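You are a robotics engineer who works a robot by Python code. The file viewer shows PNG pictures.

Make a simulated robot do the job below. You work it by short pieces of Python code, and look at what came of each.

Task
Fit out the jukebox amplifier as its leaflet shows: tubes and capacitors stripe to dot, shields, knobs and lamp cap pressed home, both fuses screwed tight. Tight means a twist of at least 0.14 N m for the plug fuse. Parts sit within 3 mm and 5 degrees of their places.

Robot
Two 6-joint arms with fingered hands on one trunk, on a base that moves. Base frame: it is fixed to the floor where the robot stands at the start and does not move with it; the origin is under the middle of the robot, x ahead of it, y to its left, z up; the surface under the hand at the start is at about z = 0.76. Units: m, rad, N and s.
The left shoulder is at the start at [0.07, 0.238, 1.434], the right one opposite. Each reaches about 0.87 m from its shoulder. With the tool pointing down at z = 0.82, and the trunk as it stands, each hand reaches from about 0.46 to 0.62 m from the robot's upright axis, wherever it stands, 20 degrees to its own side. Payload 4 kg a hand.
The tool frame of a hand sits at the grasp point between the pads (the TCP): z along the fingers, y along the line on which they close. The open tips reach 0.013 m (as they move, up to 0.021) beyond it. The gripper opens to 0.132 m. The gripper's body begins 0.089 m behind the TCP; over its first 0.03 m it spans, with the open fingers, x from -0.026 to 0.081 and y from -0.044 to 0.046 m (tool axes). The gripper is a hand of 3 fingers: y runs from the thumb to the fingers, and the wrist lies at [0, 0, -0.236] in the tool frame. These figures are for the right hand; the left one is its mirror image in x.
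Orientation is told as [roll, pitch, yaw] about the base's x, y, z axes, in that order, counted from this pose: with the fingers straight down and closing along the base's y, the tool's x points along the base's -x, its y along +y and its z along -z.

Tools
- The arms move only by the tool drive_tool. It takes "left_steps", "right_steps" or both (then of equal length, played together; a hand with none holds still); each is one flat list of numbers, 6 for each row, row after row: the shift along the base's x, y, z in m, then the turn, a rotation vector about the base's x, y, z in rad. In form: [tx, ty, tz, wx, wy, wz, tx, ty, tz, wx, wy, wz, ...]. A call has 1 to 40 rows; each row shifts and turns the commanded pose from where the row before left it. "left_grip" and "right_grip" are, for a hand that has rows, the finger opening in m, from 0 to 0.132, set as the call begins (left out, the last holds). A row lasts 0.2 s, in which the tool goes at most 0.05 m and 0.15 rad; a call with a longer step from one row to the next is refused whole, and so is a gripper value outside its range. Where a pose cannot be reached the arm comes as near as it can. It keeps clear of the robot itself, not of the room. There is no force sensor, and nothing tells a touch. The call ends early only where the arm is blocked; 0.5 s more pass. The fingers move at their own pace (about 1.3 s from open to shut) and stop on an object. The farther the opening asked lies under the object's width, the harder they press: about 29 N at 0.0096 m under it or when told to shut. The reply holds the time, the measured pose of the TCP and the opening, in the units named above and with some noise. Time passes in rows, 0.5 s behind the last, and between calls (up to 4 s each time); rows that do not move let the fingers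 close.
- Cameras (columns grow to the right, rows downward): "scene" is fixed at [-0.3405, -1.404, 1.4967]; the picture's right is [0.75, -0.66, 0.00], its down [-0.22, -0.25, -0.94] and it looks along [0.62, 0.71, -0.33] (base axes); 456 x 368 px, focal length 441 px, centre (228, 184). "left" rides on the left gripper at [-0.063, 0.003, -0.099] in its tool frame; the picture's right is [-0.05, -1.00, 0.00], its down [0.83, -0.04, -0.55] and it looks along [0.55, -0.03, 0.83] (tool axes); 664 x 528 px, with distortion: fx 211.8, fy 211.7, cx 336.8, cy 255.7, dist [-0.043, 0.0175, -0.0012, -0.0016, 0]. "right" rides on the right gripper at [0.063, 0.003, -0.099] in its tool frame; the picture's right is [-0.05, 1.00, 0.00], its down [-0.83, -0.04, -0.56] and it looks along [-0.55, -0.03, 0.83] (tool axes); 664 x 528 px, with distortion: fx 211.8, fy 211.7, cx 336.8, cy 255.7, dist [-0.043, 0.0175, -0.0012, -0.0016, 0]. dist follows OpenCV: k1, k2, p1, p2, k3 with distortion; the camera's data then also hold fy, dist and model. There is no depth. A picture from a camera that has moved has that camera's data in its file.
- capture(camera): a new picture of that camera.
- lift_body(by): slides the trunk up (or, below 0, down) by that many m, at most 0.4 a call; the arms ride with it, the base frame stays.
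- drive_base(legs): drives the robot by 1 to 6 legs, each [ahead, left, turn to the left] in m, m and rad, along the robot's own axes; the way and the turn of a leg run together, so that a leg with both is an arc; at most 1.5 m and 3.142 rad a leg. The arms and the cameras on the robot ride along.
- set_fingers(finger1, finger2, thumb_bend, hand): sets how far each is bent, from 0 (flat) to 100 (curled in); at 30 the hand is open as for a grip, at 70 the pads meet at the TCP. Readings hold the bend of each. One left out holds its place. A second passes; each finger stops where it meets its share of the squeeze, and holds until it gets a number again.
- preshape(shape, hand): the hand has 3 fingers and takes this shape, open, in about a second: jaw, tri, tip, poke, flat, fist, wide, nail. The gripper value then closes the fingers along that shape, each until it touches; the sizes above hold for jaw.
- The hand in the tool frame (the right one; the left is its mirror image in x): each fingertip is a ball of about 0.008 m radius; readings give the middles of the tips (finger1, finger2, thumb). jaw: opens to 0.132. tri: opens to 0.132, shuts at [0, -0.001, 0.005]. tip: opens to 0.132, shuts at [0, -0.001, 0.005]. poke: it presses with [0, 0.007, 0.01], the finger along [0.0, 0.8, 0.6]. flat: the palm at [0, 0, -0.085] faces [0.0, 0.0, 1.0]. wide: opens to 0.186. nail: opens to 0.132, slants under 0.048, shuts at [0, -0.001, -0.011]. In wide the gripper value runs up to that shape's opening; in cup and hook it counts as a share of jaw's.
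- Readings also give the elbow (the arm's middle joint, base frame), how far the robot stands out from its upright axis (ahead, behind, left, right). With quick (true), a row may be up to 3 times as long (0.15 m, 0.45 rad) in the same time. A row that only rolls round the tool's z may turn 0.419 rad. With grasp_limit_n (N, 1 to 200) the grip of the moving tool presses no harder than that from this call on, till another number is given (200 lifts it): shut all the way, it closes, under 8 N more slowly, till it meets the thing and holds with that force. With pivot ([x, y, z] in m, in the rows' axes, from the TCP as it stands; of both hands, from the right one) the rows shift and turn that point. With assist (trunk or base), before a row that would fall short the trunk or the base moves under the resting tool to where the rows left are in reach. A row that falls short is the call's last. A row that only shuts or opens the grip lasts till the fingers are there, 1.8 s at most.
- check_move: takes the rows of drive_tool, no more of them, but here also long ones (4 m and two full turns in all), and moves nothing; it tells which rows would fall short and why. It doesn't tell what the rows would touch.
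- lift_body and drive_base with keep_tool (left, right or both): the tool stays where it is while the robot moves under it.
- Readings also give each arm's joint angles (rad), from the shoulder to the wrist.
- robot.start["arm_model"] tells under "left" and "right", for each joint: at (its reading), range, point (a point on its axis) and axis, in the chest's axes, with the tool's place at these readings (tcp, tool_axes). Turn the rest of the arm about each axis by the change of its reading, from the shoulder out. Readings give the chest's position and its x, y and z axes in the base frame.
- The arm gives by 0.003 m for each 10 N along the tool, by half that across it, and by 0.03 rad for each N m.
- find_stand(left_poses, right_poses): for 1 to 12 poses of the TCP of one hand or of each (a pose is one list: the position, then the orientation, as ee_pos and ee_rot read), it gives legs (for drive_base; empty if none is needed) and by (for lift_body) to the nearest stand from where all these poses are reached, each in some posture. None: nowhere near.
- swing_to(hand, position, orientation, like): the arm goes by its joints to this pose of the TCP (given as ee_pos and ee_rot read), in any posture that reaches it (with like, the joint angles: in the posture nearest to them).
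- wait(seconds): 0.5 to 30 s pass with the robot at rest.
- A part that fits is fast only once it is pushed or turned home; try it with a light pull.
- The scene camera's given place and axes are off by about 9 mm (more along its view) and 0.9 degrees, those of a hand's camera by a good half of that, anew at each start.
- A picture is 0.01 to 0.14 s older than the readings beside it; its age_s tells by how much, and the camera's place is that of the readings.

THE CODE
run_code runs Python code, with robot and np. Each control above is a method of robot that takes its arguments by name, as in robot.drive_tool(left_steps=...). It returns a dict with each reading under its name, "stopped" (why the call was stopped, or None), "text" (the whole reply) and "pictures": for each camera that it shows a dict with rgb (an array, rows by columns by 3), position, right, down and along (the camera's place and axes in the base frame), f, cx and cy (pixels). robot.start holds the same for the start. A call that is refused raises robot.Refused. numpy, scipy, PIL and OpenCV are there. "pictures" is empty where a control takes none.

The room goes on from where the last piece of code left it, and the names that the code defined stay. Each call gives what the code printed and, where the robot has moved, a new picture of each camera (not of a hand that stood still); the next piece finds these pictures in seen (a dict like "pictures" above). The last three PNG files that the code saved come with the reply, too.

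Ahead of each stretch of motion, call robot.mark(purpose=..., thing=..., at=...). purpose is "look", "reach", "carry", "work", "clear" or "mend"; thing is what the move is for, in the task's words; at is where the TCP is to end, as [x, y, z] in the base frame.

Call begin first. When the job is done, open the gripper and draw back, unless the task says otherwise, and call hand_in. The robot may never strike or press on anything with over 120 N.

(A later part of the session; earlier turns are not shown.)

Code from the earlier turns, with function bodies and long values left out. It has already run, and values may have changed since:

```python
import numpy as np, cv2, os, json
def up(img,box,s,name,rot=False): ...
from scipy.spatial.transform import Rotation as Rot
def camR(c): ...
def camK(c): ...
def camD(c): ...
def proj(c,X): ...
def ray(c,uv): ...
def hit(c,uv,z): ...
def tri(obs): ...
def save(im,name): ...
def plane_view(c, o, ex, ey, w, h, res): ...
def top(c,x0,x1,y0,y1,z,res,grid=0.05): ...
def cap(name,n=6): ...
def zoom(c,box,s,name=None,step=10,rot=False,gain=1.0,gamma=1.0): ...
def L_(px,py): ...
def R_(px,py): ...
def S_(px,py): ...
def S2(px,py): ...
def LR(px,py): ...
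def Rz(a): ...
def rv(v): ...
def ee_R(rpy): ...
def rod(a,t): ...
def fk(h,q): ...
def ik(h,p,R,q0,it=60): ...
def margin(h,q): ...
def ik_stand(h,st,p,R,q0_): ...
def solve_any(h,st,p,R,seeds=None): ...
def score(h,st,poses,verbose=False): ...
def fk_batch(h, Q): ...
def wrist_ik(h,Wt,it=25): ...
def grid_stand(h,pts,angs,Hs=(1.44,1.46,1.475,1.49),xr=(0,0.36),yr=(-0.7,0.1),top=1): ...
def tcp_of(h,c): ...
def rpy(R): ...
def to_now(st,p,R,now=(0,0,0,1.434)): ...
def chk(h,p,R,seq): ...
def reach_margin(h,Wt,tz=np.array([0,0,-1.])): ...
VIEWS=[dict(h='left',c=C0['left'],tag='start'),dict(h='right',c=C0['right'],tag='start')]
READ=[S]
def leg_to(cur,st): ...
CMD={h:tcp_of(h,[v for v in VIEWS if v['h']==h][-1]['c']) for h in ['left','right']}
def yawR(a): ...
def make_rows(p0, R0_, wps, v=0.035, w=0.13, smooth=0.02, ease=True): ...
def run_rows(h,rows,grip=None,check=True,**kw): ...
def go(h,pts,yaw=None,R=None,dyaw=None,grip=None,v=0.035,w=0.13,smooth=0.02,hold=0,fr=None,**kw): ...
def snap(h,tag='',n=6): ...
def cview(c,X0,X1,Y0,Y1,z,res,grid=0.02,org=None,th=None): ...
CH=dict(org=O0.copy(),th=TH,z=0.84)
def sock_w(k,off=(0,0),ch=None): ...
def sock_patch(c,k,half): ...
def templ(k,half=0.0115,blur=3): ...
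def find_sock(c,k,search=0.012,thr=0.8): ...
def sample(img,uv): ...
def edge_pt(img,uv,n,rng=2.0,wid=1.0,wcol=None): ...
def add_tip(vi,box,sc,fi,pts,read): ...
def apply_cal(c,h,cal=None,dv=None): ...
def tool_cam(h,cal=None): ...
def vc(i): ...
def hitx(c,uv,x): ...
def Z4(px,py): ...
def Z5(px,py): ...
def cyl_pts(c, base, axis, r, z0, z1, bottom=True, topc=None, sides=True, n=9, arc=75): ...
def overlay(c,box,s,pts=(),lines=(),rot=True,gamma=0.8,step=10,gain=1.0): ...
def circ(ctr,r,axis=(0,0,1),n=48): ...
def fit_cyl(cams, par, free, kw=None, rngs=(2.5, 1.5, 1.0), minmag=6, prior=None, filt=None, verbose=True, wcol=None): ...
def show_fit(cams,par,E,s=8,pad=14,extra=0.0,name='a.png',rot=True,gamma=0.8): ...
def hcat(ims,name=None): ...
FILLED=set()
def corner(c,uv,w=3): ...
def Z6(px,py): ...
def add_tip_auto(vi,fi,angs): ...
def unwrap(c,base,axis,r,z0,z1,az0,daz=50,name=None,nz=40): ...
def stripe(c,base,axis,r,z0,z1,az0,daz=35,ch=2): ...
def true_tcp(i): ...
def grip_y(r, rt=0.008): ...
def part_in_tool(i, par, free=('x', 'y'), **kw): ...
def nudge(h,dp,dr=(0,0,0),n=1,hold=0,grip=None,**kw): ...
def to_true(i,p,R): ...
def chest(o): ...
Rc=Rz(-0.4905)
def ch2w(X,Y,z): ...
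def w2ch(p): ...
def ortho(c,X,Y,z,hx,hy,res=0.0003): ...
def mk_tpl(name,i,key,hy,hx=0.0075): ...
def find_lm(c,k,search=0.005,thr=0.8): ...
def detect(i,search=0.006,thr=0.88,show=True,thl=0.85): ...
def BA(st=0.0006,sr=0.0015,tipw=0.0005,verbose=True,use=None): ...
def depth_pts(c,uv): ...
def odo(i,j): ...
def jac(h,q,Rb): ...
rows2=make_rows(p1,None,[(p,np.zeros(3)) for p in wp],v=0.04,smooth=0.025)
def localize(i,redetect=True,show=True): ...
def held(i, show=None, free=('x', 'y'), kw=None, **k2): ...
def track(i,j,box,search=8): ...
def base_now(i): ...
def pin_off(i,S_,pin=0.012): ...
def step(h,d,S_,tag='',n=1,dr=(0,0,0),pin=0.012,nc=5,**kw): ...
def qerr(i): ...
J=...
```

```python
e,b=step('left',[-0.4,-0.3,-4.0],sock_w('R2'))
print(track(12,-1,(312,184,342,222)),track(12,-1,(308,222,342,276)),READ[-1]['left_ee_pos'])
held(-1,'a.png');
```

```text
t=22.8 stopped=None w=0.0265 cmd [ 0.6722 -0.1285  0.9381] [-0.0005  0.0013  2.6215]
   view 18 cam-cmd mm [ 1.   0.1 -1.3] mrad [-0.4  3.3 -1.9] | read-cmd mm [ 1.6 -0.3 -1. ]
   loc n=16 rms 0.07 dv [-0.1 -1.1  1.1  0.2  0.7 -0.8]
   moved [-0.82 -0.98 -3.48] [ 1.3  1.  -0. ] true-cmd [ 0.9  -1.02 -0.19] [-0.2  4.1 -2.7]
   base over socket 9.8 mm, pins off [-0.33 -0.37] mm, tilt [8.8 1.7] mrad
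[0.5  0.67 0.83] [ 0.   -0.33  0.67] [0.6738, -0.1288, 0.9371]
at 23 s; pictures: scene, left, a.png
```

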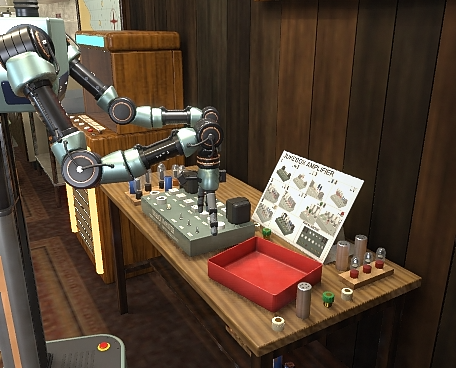

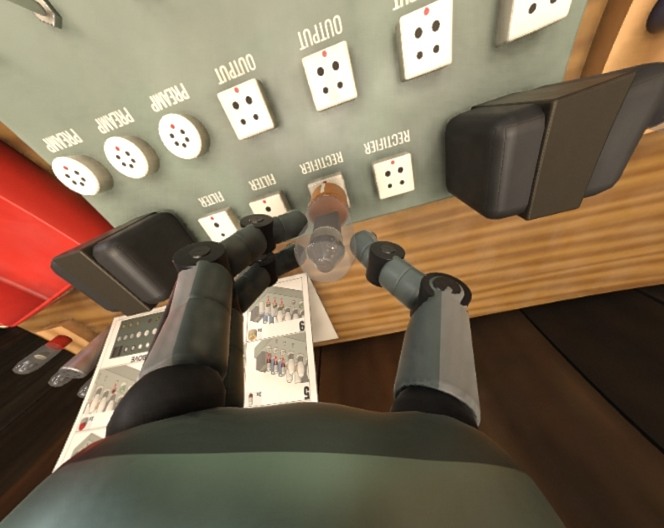

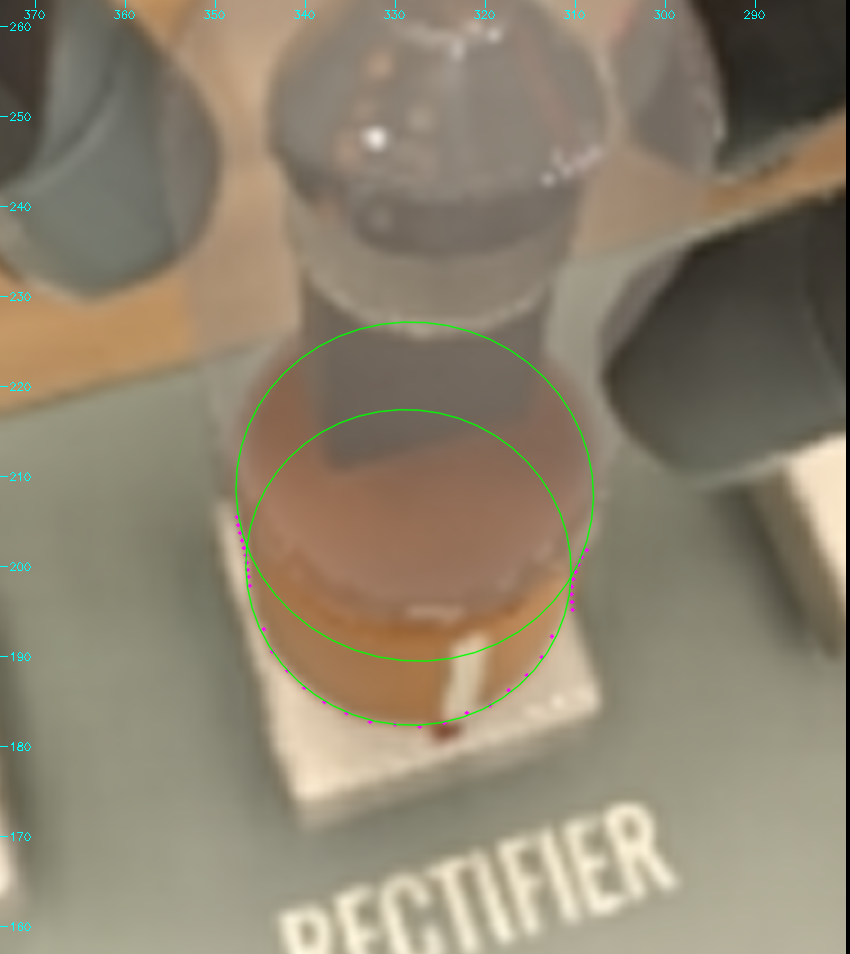

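```python
robot.mark(purpose='work',thing='rectifier tube',at=[0.672,-0.129,0.927])
e,b=step('left',[0.3,0.3,-11.0],sock_w('R2'),n=3)
print(track(12,-1,(312,184,342,222)),track(12,-1,(308,222,342,276)),READ[-1]['left_ee_pos'],READ[-1]['left_fingertips'])
held(-1,'a.png');
```

```text
t=23.9 stopped=None w=0.0266 cmd [ 0.6725 -0.1282  0.9271] [-0.0005  0.0013  2.6215]
   view 19 cam-cmd mm [ 2.3 -0.3  0.8] mrad [-2.9  3.4 -2.9] | read-cmd mm [2.8 0.9 0.7]
   loc n=15 rms 0.10 dv [-0.3 -0.8 -0.2  1.3 -0.5  0.4]
   moved [  1.46   0.18 -10.21] [-1.4 -1.1  0.2] true-cmd [ 2.06 -1.13  0.59] [-1.6  2.9 -2.5]
   base over socket -0.4 mm, pins off [ 1.24 -0.32] mm, tilt [7.7 3.1] mrad
[-0.33 -0.17  0.84] [-0.17  0.17  0.64] [0.6753, -0.1273, 0.9278] [[-0.0124, 0.0201, 0.0045], [0.0128, 0.0216, 0.0042], [-0.0005, -0.0221, 0.005]]
at 24 s; pictures: scene, left, a.png
```

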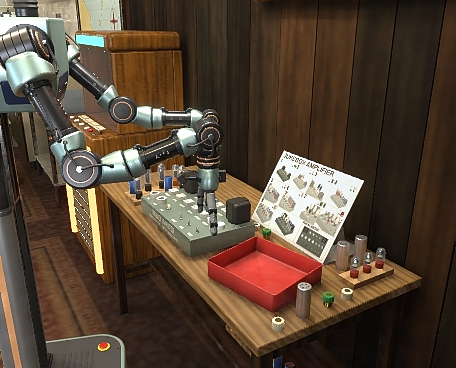

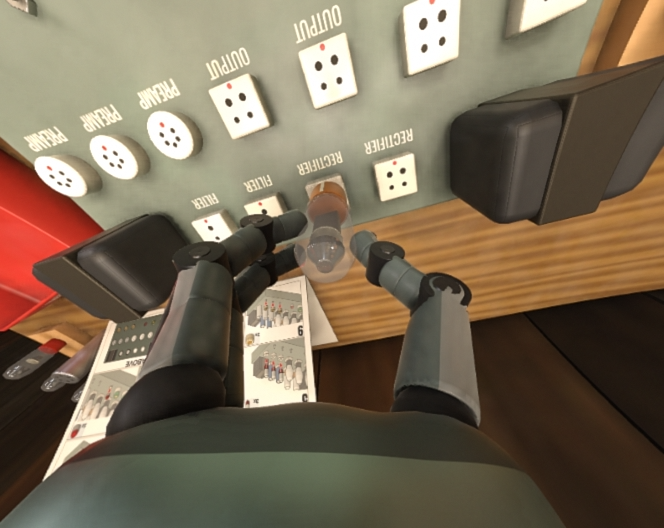

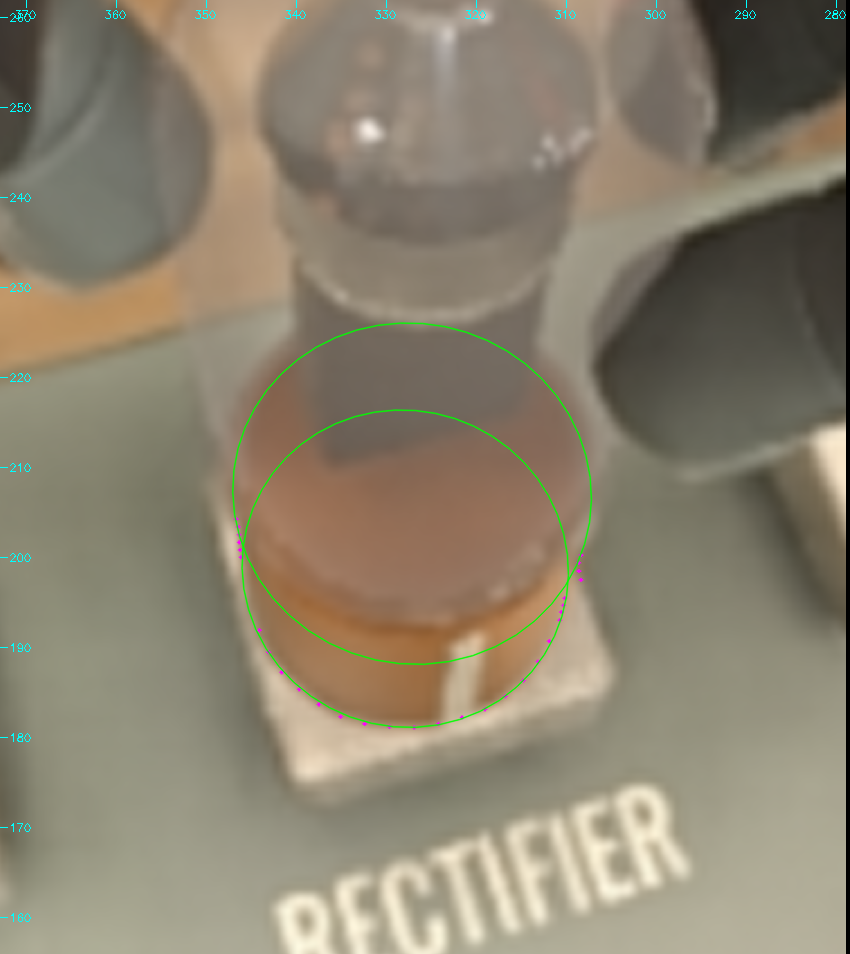

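```python
e,b=step('left',[-0.6,0.0,-4.0],sock_w('R2'),n=2)
print(track(12,-1,(312,184,342,222)),track(12,-1,(308,222,342,276)),READ[-1]['left_ee_pos'],READ[-1]['left_fingertips'])
hcat([zoom(VIEWS[i]['c'],(285,165,370,290),7,None,rot=True,gamma=0.8) for i in (-2,-1)],'a.png');
```

```text
t=24.6 stopped=None w=0.0275 cmd [ 0.6719 -0.1282  0.9231] [-0.0005  0.0013  2.6215]
   view 20 cam-cmd mm [0.2 0.9 3. ] mrad [-2.7  2.  -3.1] | read-cmd mm [ 0.7 -0.6  4.6]
   loc n=15 rms 0.08 dv [ 1.1 -2.1  0.4 -0.  -0.3  0.4]
   moved [-1.32 -0.02 -1.19] [-1.1 -1.2 -0.2] true-cmd [ 1.35 -1.15  3.41] [-2.7  1.7 -2.7]
   base over socket -1.6 mm, pins off [ 0.03 -0.44] mm, tilt [6.5 4.2] mrad
[0.   0.67 0.84] [-1.17  0.33  0.64] [0.6726, -0.1288, 0.9277] [[-0.0124, 0.0201, 0.0045], [0.0128, 0.0216, 0.0042], [-0.0003, -0.0211, 0.0022]]
at 25 s; pictures: scene, a.png
```

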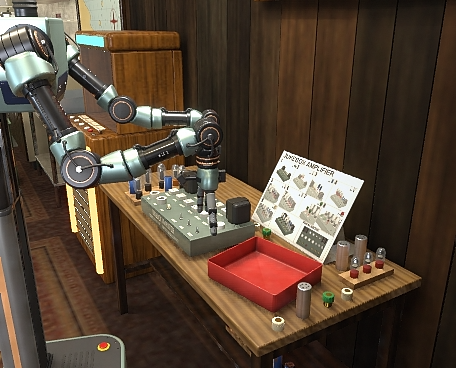

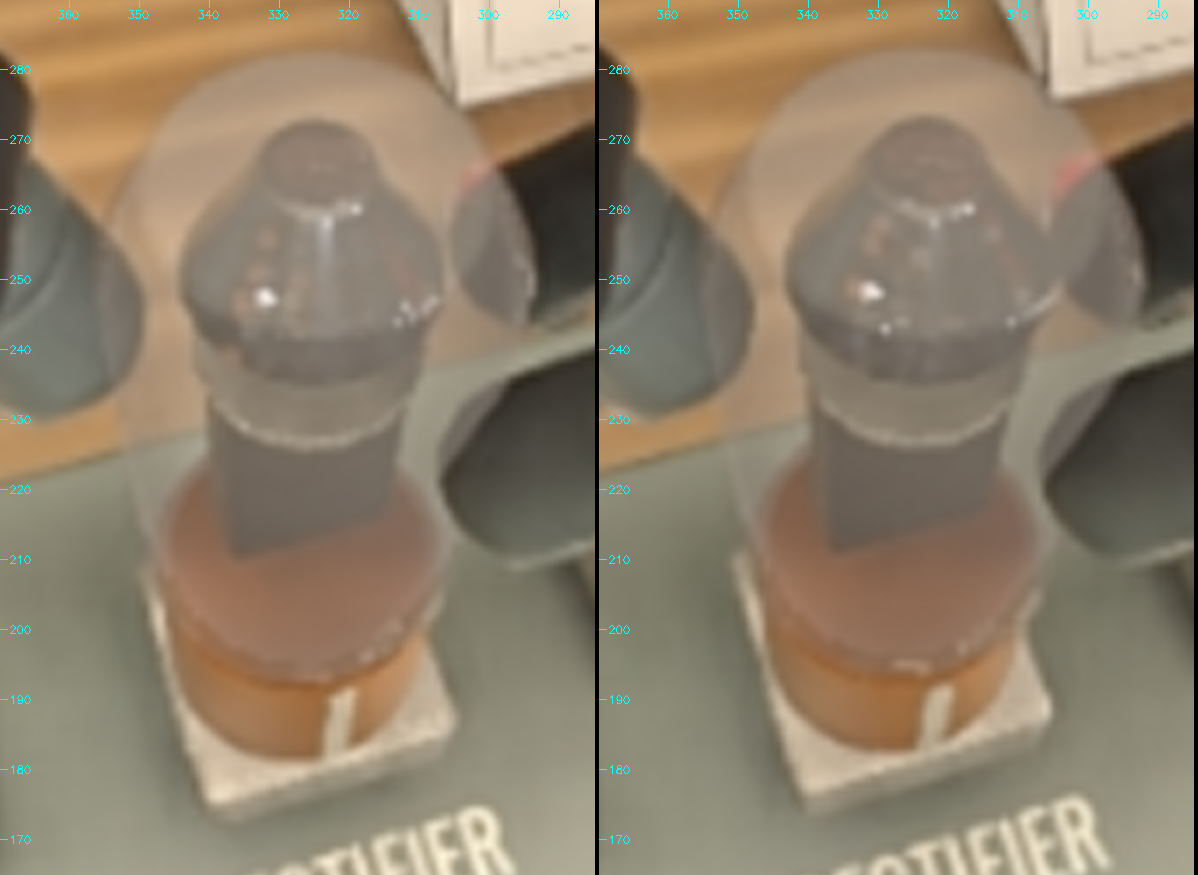

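```python
e,b=step('left',[0.0,0.0,7.5],sock_w('R2'),n=2)
print(track(12,-1,(312,184,342,222)),track(12,-1,(308,222,342,276)),READ[-1]['left_ee_pos'],READ[-1]['left_fingertips'])
hcat([zoom(VIEWS[i]['c'],(285,165,370,290),7,None,rot=True,gamma=0.8) for i in (-2,-1)],'a.png');
```

```text
t=25.1 stopped=None w=0.0273 cmd [ 0.6719 -0.1282  0.9306] [-0.0005  0.0013  2.6215]
   view 21 cam-cmd mm [ 1.1  0.4 -3.5] mrad [-0.1  5.8 -1.7] | read-cmd mm [ 0.9 -1.5 -3. ]
   loc n=15 rms 0.07 dv [-0.2 -1.4  0.2 -1.1  0.  -1. ]
   moved [-0.41  0.14  0.71] [ 1.5  4.1 -0. ] true-cmd [ 0.94 -1.01 -3.38] [-1.2  5.9 -2.7]
   base over socket -0.9 mm, pins off [-0.76 -0.16] mm, tilt [10.6  2.7] mrad
[0.33 1.   0.82] [-1.33 -0.17  0.59] [0.6728, -0.1297, 0.9276] [[-0.0124, 0.0201, 0.0045], [0.0119, 0.0223, 0.0049], [-0.0003, -0.0211, 0.0022]]
at 25 s; pictures: scene, a.png
```

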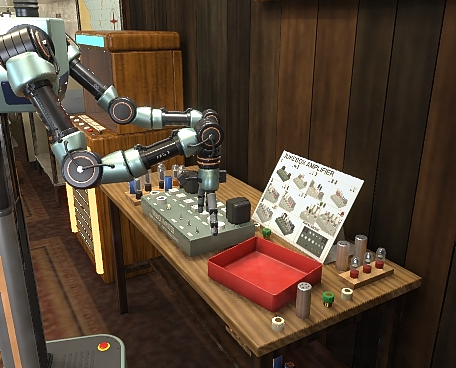

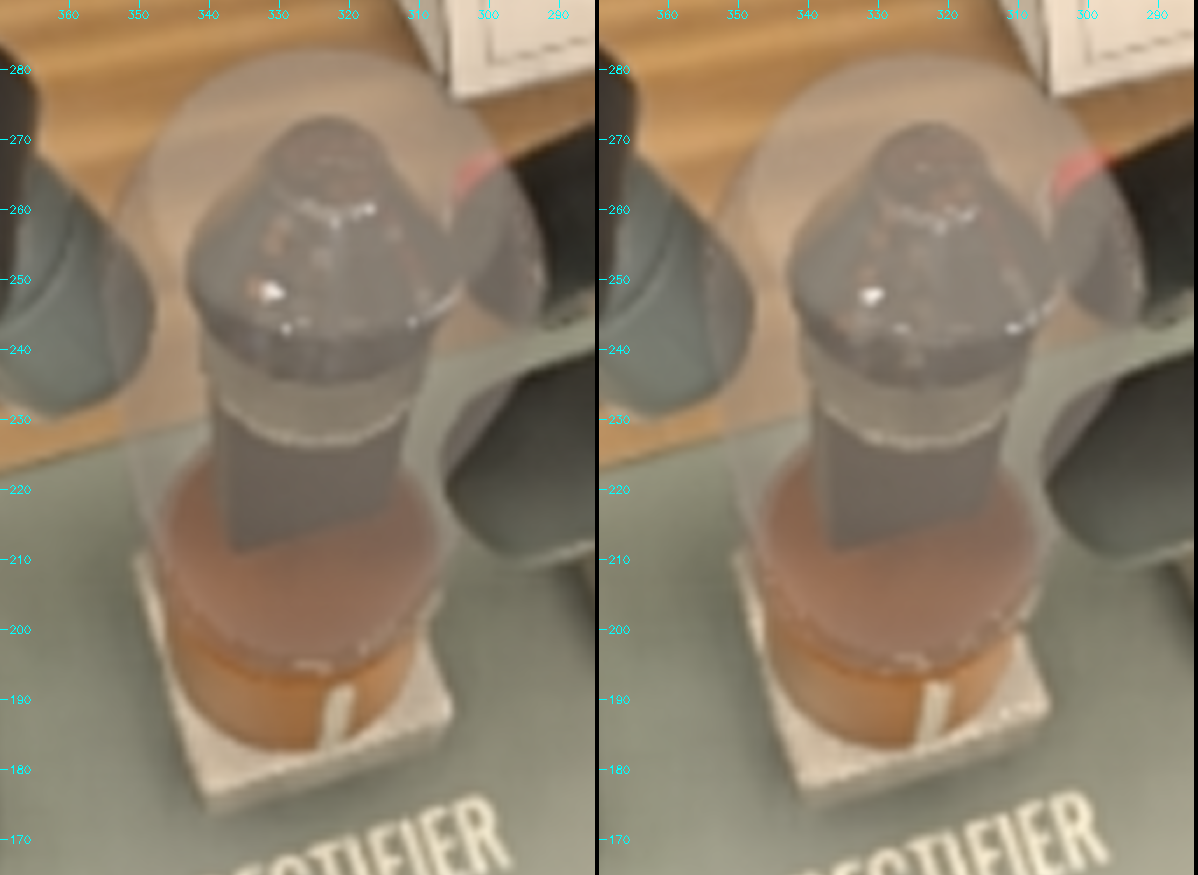

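```python
FILLED.add('R2')
pb,E=fit_cyl([vc(0),vc(5)],dict(x=0.7595,y=0.246,z0=0.7805,h=0.024,r=0.0165),['x','y'],minmag=4)
robot.mark(purpose='clear',thing='rectifier tube',at=[0.672,-0.128,0.985])
o=nudge('left',[0,0,-0.002],grip=0.05,hold=1)
o=go('left',[CMD['left'][0]+[0,0,0.055]],v=0.03)
robot.mark(purpose='reach',thing='rectifier tube',at=[float(pb['x']),float(pb['y']),0.863])
yawB=CH['th']+np.pi-np.radians(35);RB=yawR(yawB)
gb=np.array([pb['x'],pb['y'],0.7805+0.082])-RB@[0,grip_y(0.017),0]
o=go('left',[(0.70,0.0,0.99),gb+[-0.012,-0.02,0.095],gb+[0,0,0.055]],R=RB,v=0.04,fr=[0.4,1,1])
c=snap('left','hover rect_b');localize(-1)
zoom(c,(200,80,460,320),4.5,'a.png',rot=True,gamma=0.8);
```

```text
x=0.7602(0.1) y=0.2457(0.1) n [34, 37] mad 0.11
t=26.6 stopped=None w=0.0508 cmd [ 0.6719 -0.1282  0.9286] [-0.0005  0.0013  2.6215]
t=28.2 stopped=None w=0.0508 cmd [ 0.6719 -0.1282  0.9836] [-0.0005  0.0013  2.6215]
t=31.8 stopped=None w=0.0508 cmd [0.7608 0.2463 0.9175] [0.     0.     2.3575]
   view 22 cam-cmd mm [ 0.1 -1.5 -0.6] mrad [2.6 3.3 3. ] | read-cmd mm [ 0.7 -1.   0. ]
   loc n=2 rms 0.01 dv [ 0.6  0.1 -0.3  0.2 -0.3  0.5]
at 32 s; pictures: scene, left, a.png
```

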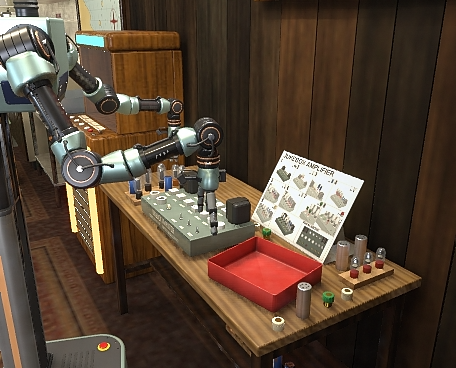

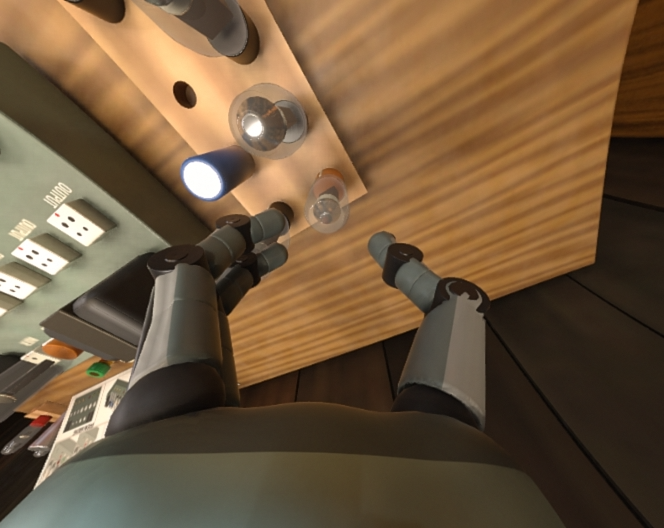

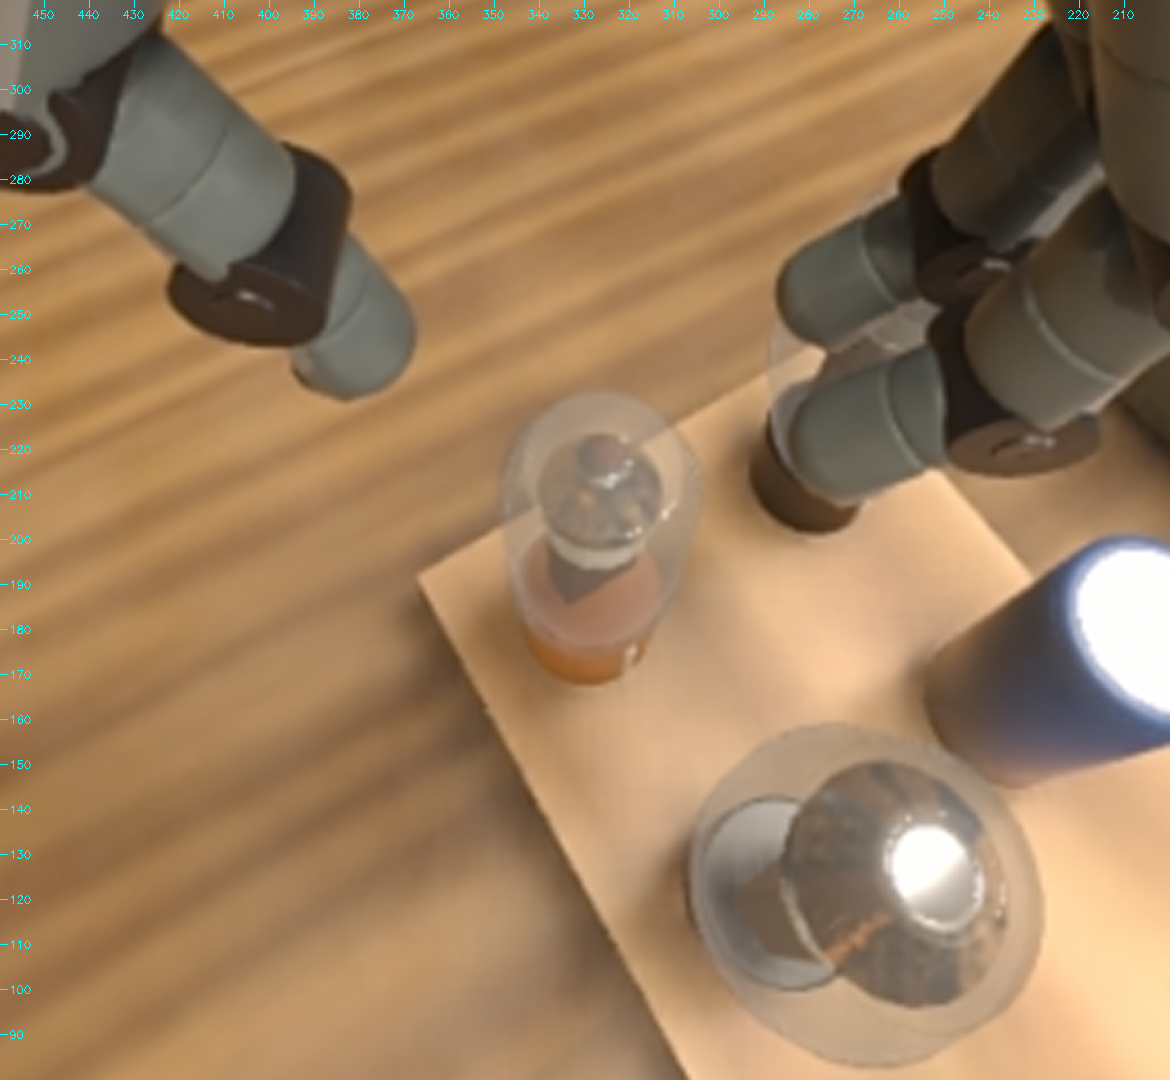

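```python
pp,E,t=part_in_tool(-1,pb,minmag=4);print(pp,(t*1e3).round(1))
b=np.array([pp['x'],pp['y'],pp['z0']]);print('stripe',stripe(vc(-1),b,(0,0,1),0.0168,0.003,0.017,170,daz=25))
gb=np.array([pp['x'],pp['y'],0.7805+0.082])-RB@[0,grip_y(0.017),0]
dp,dr=to_true(-1,gb,RB);print(dp*1e3,dr*1e3)
rows=np.array([np.r_[dp[:2]*0.7,dp[2]*0.4,0,0,0],np.r_[dp[:2]*0.3,dp[2]*0.4,0,0,0],np.r_[0,0,dp[2]*0.2,0,0,0]])
o=run_rows('left',rows)
c=snap('left','pre rect_b');localize(-1)
pp,E,t=part_in_tool(-1,pb,minmag=4);print(pp,(t*1e3).round(1),true_tcp(-1)[0],(true_tcp(-1)[1].T@[0,0,1.])*1e3)
show_fit([vc(-1)],pp,E,extra=0.08,name='a.png',s=5,pad=60);
```

```text
{'x': np.float64(0.7590187697740152), 'y': np.float64(0.2447534568996455), 'z0': 0.7805, 'h': 0.024, 'r': 0.0165} [ -1.1   1.8 136.1]
stripe (170.48146264294203, 21.925437927246094)
[ -1.83657699   0.52298281 -54.14061638] [-2.8361654  -2.9335483  -3.47237398]
t=33.5 stopped=None w=0.0508 cmd [0.759  0.2469 0.8634] [0.     0.     2.3575]
   view 23 cam-cmd mm [ 1.9  0.9 -0.1] mrad [2.3 2.4 1.1] | read-cmd mm [ 1.5  1.1 -0.4]
   no landmarks
{'x': np.float64(0.7608490155090453), 'y': np.float64(0.24535434263077935), 'z0': 0.7805, 'h': 0.024, 'r': 0.0165} [ 1.9  1.8 82.8] [0.76093378 0.24779632 0.86329286] [  -3.30646816    0.01141547 -999.99453355]
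at 33 s; pictures: scene, left, a.png
```

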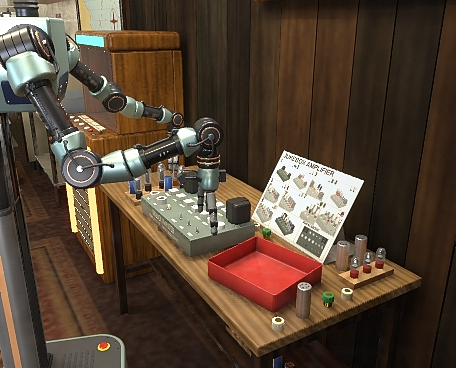

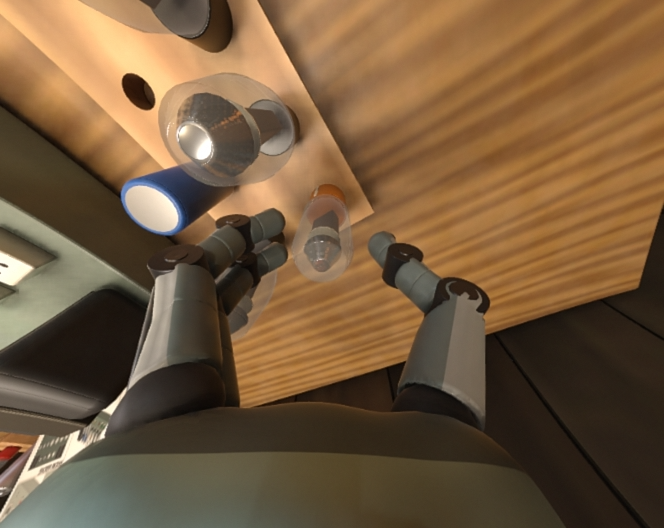

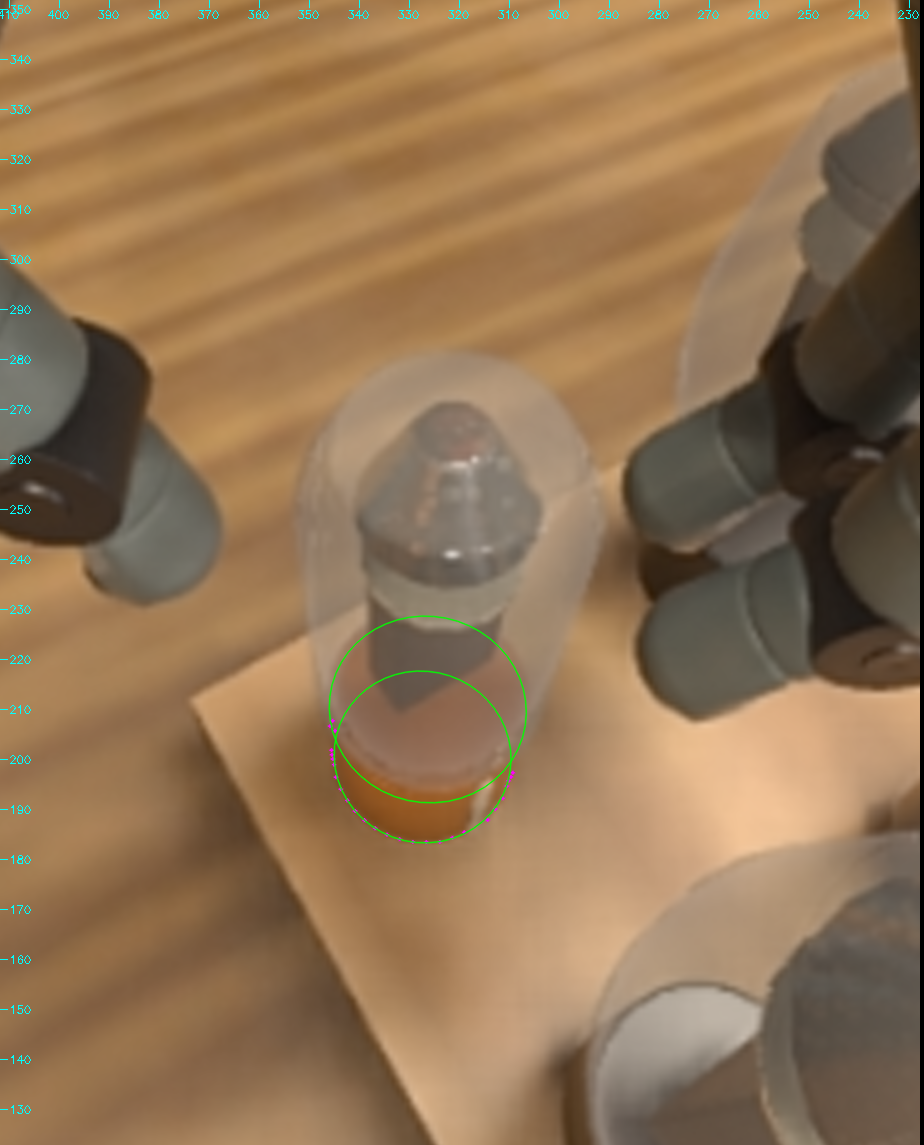

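```python
Rt=true_tcp(-1)[1]
d=Rt@np.array([t[0]+0.0002,t[1]-0.0009,0])*0.8;print(d*1e3)
o=nudge('left',d)
o=nudge('left',[0,0,0],grip=0.0,grasp_limit_n=18)
c=snap('left','grip rect_b');GRIPV=len(VIEWS)-1;print(o['left_fingertips'])
pp,E,t=part_in_tool(-1,dict(pb,r=0.0167,z0=0.7807),minmag=4);print(pp,(t*1e3).round(1),true_tcp(-1)[0],o['left_ee_pos'])
print(track(12,-1,(308,226,342,276)),track(12,-1,(312,192,342,204)))
hcat([zoom(VIEWS[i]['c'],(285,165,370,290),7,None,rot=True,gamma=0.8) for i in (12,-1)],'a.png');
```

```text
[ 0.70925608 -1.71009836 -0.00564294]
t=33.9 stopped=None w=0.0508 cmd [0.7597 0.2451 0.8634] [0.     0.     2.3575]
t=35.4 stopped=None w=0.0307 cmd [0.7597 0.2451 0.8634] [0.     0.     2.3575]
   view 24 cam-cmd mm [ 2.4  1.4 -1.3] mrad [3.5 5.1 2.8] | read-cmd mm [ 0.8  1.8 -1.4]
[[-0.0124, 0.0208, 0.0051], [0.0118, 0.0217, 0.0049], [0.0, -0.0238, 0.0026]]
{'x': np.float64(0.762463811989999), 'y': np.float64(0.24607759519381686), 'z0': 0.7807, 'h': 0.024, 'r': 0.0167} [ 1.1  0.  81.3] [0.76213204 0.24659357 0.86201603] [0.7605, 0.2469, 0.862]
[1.   0.17 0.53] [4.   2.   0.64]
at 35 s; pictures: scene, left, a.png
```

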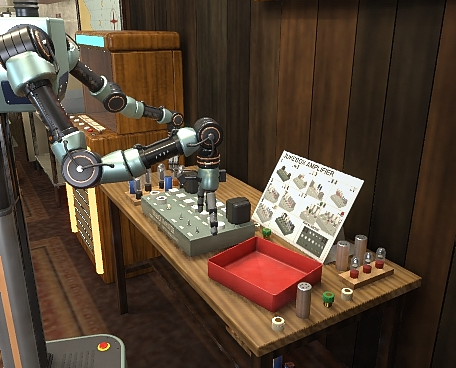

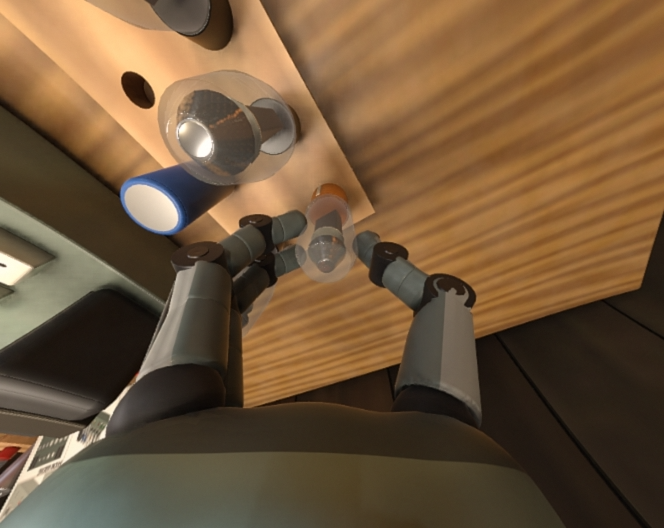

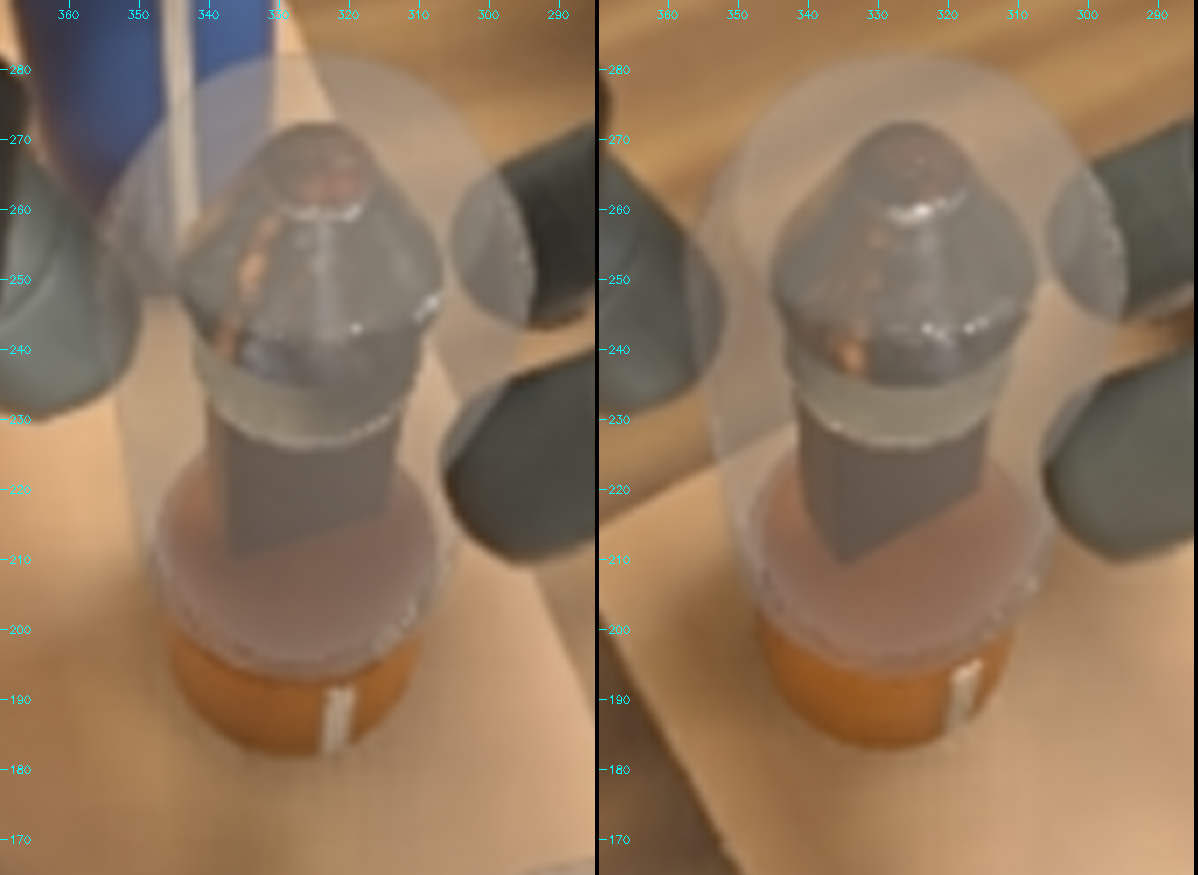

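```python
pg,Rg=true_tcp(GRIPV)
HOLD=dict(h='left',L=0.0812,r=0.0167,hb=0.021,axis=np.array([-0.008,0.0,-1.]),xy=t[:2].copy())
tgt=sock_w('R1')
robot.mark(purpose='carry',thing='rectifier tube',at=[float(tgt[0]),float(tgt[1]),0.928])
def carry(h,wps,R=None,lift=(0.008,0.014),v=0.04,smooth=0.025,fr=None,**kw):
    p0,Rc_=CMD[h];rows1=np.array([[0,0,z,0,0,0] for z in lift]).reshape(-1,6);p1=p0+[0,0,sum(lift)]
    tot=np.zeros(3) if R is None else Rot.from_matrix(R@Rc_.T).as_rotvec()
    if fr is None:
        L=np.cumsum(np.linalg.norm(np.diff(np.r_[[p1],wps],axis=0),axis=1));fr=L/L[-1]
    rows2=make_rows(p1,None,[(np.array(p),tot*f) for p,f in zip(wps,fr)],v=v,smooth=smooth)
    return run_rows(h,np.r_[rows1,rows2],**kw)
OFFM=np.array([0.0008,-0.0004,-0.0002])
hv=tgt+[0,0,0.021+HOLD['L']]-RB@np.r_[HOLD['xy'],0]-OFFM
p0=CMD['left'][0]
o=carry('left',[[p0[0],p0[1],1.035],[hv[0],hv[1],1.035],hv])
c=snap('left','hover R1');localize(-1);print(o['left_fingertips'])
print(track(GRIPV,-1,(312,186,342,222)),track(GRIPV,-1,(308,222,342,276)))
b,a,t,pp=held(-1,'a.png');print((t*1e3).round(2),HOLD['xy'])
e,b=pin_off(-1,tgt);print(stripe(vc(-1),*base_now(-1)[:1],a,0.017,0.003,0.017,170,daz=25))
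```

```text
t=40.1 stopped=None w=0.0292 cmd [ 0.6821 -0.0667  0.9495] [0.     0.     2.3575]
   view 25 cam-cmd mm [-2.   2.   1.2] mrad [-2.9  4.3  1.5] | read-cmd mm [-2.2  0.9  0.5]
   loc n=15 rms 0.06 dv [-0.1 -2.3 -0.8  1.  -0.6  0.9]
[[-0.0124, 0.0208, 0.0051], [0.0118, 0.0217, 0.0049], [0.0, -0.0224, 0.004]]
[ 0.5  -0.17  0.74] [-0.33  0.17  0.63]
[ 1.03 -0.08 81.2 ] [0.00109385 0.00004043]
   base over socket 21.7 mm, pins off [-3.16 -0.12] mm, tilt [-2.   7.6] mrad
(166.8364135234222, 42.489410400390625)
at 40 s; pictures: scene, left, a.png
```

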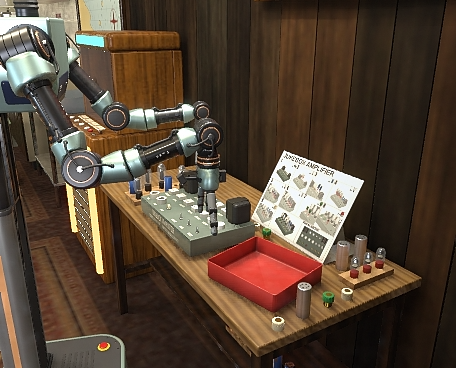

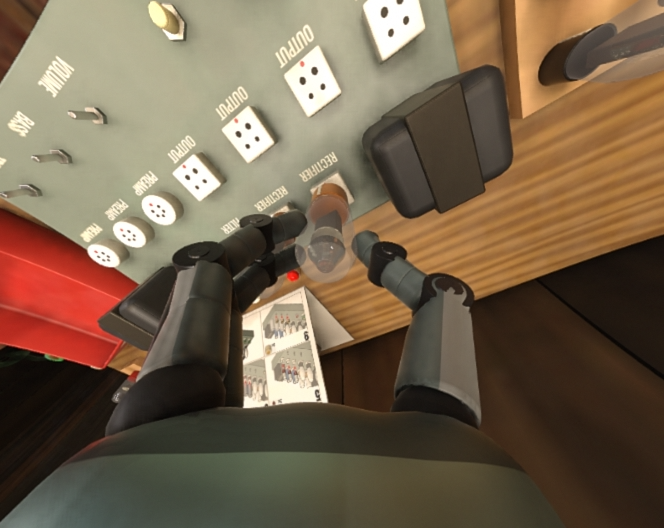

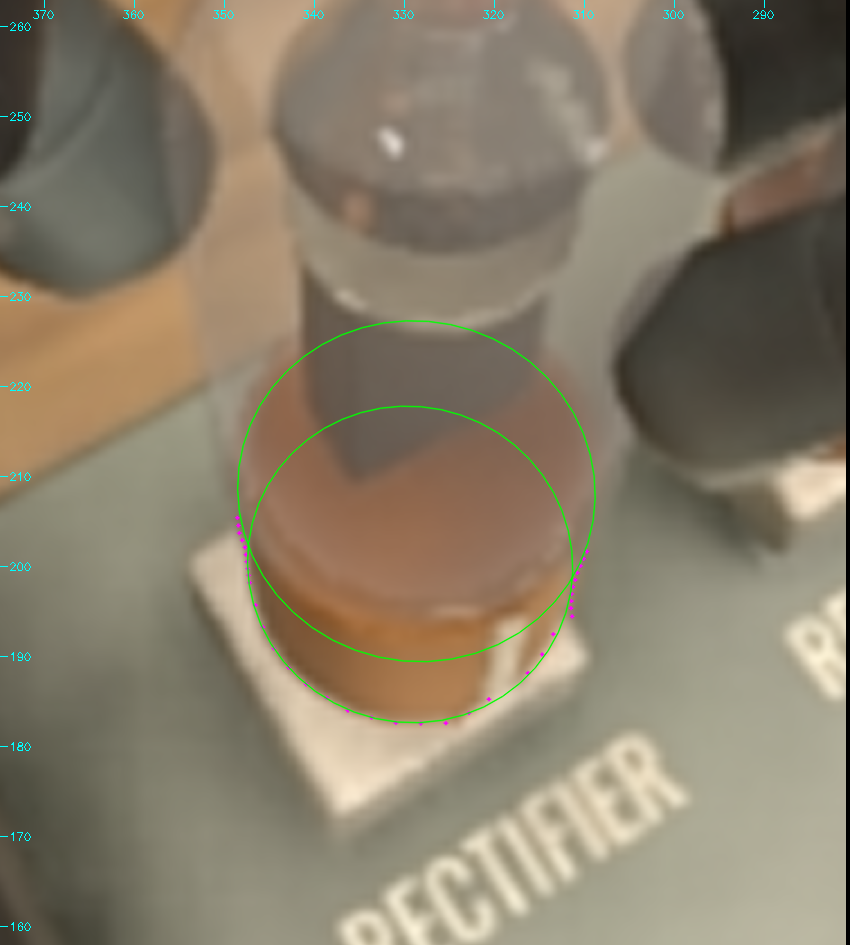

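```python
def edge_line(i,a,b,z,n=15,rng=1.5):
    c=vc(i);a=np.array(a,float);b=np.array(b,float);d=(b-a)/np.linalg.norm(b-a);nn=np.array([-d[1],d[0]])
    pts=np.array([edge_pt(c['rgb'],a+(b-a)*t_,nn,rng,0.7)[0] for t_ in np.linspace(0.12,0.88,n)])
    X=hit(c,pts,z)[:,:2];u=np.linalg.svd(X-X.mean(0))[2][0];u*=np.sign(u[1]);return np.degrees(np.arctan2(-u[0],u[1]))+180
print('rect_a seated',edge_line(21,(336,211.3),(316,217),0.847+0.028),'hover',edge_line(14,(336.5,210.5),(315,216.5),0.865+0.028))
print('rect_b now',edge_line(25,(335,209.3),(316,220),0.869+0.028),'grip',edge_line(24,(334.5,209),(316,220),0.7807+0.028))
for i in (23,24):
    pp,E,t_=part_in_tool(i,dict(pb,r=0.0167,z0=0.7807),minmag=4);print(i,stripe(vc(i),np.array([pp['x'],pp['y'],pp['z0']]),(0,0,1),0.017,0.003,0.017,170,daz=25))
```

```text
rect_a seated 169.69485777383522 hover 171.14568097091083
rect_b now 167.79464891110155 grip 168.83534921550896
23 (170.1975005915154, 27.918922424316406)
24 (169.31656872307045, 26.362354278564453)
at 40 s; pictures: none, as the robot has not moved
```

```python
HOLD['xy']=np.array([0.0010,-0.0002])
e,b=step('left',[1.9,0.0,-7.0],tgt,dr=(0,0,0.03),n=2)
```

```text
t=40.7 stopped=None w=0.0292 cmd [ 0.684  -0.0667  0.9425] [0.     0.     2.3875]
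   view 26 cam-cmd mm [-1.3  0.2 -0.1] mrad [-0.8  8.5 -4.8] | read-cmd mm [-0.4  0.4 -1.3]
   loc n=16 rms 0.06 dv [ 1.5  0.4 -0.4  1.4 -1.1 -0.6]
   moved [ 4.12  0.85 -7.92] [ 2.7  3.8 22.2] true-cmd [ 0.14  0.58 -0.45] [ 0.6  7.5 -5.4]
   base over socket 13.7 mm, pins off [0.73 1.23] mm, tilt [1.7 4.9] mrad
at 41 s; pictures: scene, left
```

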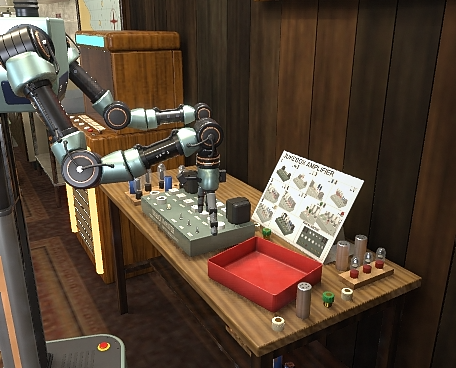

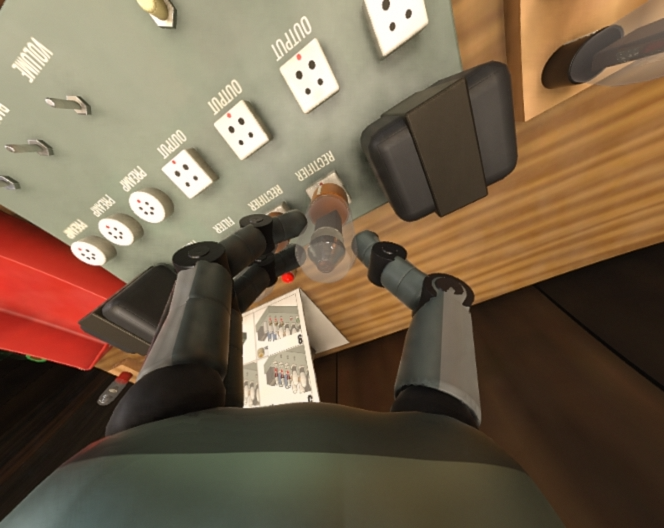

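```python
def steps(h,ds,S_,tag='',pin=0.012,nc=5,**kw):
    i0=max(i for i,v in enumerate(VIEWS) if v['h']==h);p0,R0_=true_tcp(i0)
    rows=np.array([np.r_[np.array(d[:3])*1e-3,(d[3:] if len(d)>3 else [0,0,0])] for d in ds])
    o=run_rows(h,rows,check=False,**kw)
    c=snap(h,tag,nc);localize(-1);p,R=true_tcp(-1)
    print('   moved',((p-p0)*1e3).round(2),(Rot.from_matrix(R@R0_.T).as_rotvec()*1e3).round(1),'true-cmd',((p-CMD[h][0])*1e3).round(2),(Rot.from_matrix(R@CMD[h][1].T).as_rotvec()*1e3).round(1))
    return pin_off(-1,S_,pin)
e,b=steps('left',[[-0.7,-1.1,-1.2],[0,0,-3.3]],tgt)
print(track(25,-1,(312,186,342,222)),track(25,-1,(308,222,342,276)))
held(-1,'a.png');
```

```text
t=41.4 stopped=None w=0.0292 cmd [ 0.6833 -0.0678  0.938 ] [0.     0.     2.3875]
   view 27 cam-cmd mm [ 0.6  2.5 -1.1] mrad [ 1.2  6.9 -7.4] | read-cmd mm [-0.3  1.6 -0.7]
   loc n=15 rms 0.07 dv [-0.6 -1.9  0.3 -0.9 -0.3  2.1]
   moved [-0.8  -1.06 -4.8 ] [-0.4 -0.9  0.1] true-cmd [ 0.04  0.62 -0.75] [ 0.2  6.6 -5.3]
   base over socket 8.9 mm, pins off [0.01 0.13] mm, tilt [0.8 5.2] mrad
[0.   0.5  0.92] [0.   0.   0.87]
at 41 s; pictures: scene, left, a.png
```

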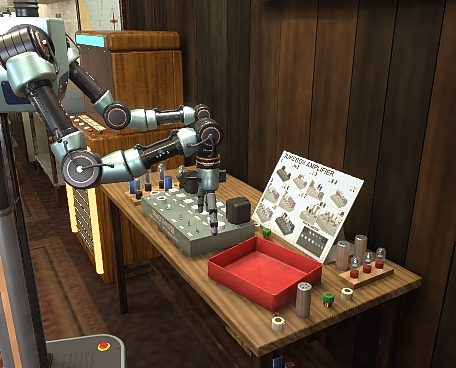

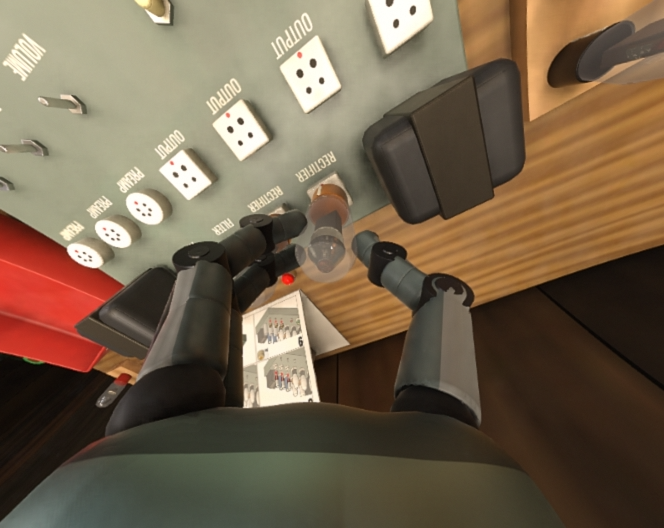

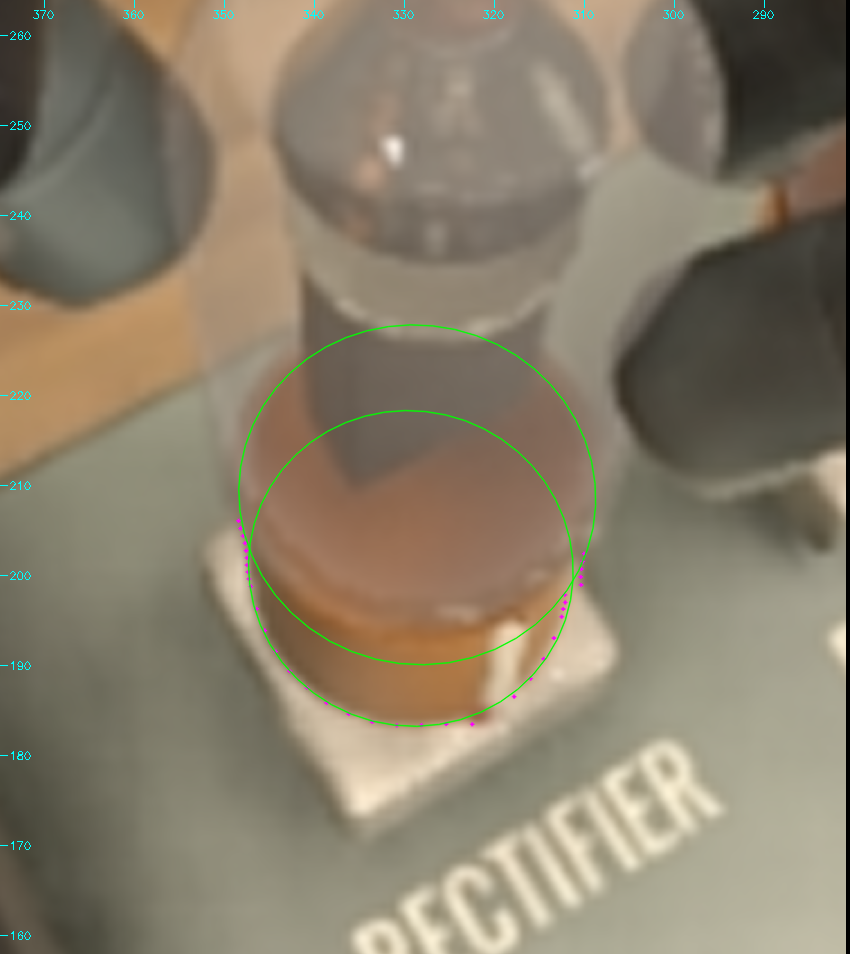

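```python
robot.mark(purpose='work',thing='rectifier tube',at=[0.683,-0.067,0.927])
e,b=steps('left',[[0,0,-4],[0,0,-4],[0,0,-3.5],[0,0,-3.0]],tgt)
print(track(25,-1,(312,186,342,222)),track(25,-1,(308,222,342,276)))
hcat([zoom(VIEWS[i]['c'],(285,165,370,290),7,None,rot=True,gamma=0.8) for i in (-2,-1)],'a.png');
```

```text
t=42.8 stopped=None w=0.0293 cmd [ 0.6833 -0.0678  0.9235] [0.     0.     2.3875]
   view 28 cam-cmd mm [-0.3  1.5  3. ] mrad [2.8 2.8 3.3] | read-cmd mm [0.3 1.  4.2]
   loc n=14 rms 0.06 dv [ 0.2 -1.5  0.3 -2.  -0.2  0.4]
   moved [ -0.11  -0.59 -10.53] [ 0.6 -3.9  9. ] true-cmd [-0.07  0.02  3.22] [0.8 2.7 3.7]
   base over socket -1.6 mm, pins off [ 0.27 -0.4 ] mm, tilt [-3.2  4.7] mrad
[0.17 0.5  0.92] [-0.33  0.67  0.8 ]
at 43 s; pictures: scene, left, a.png
```

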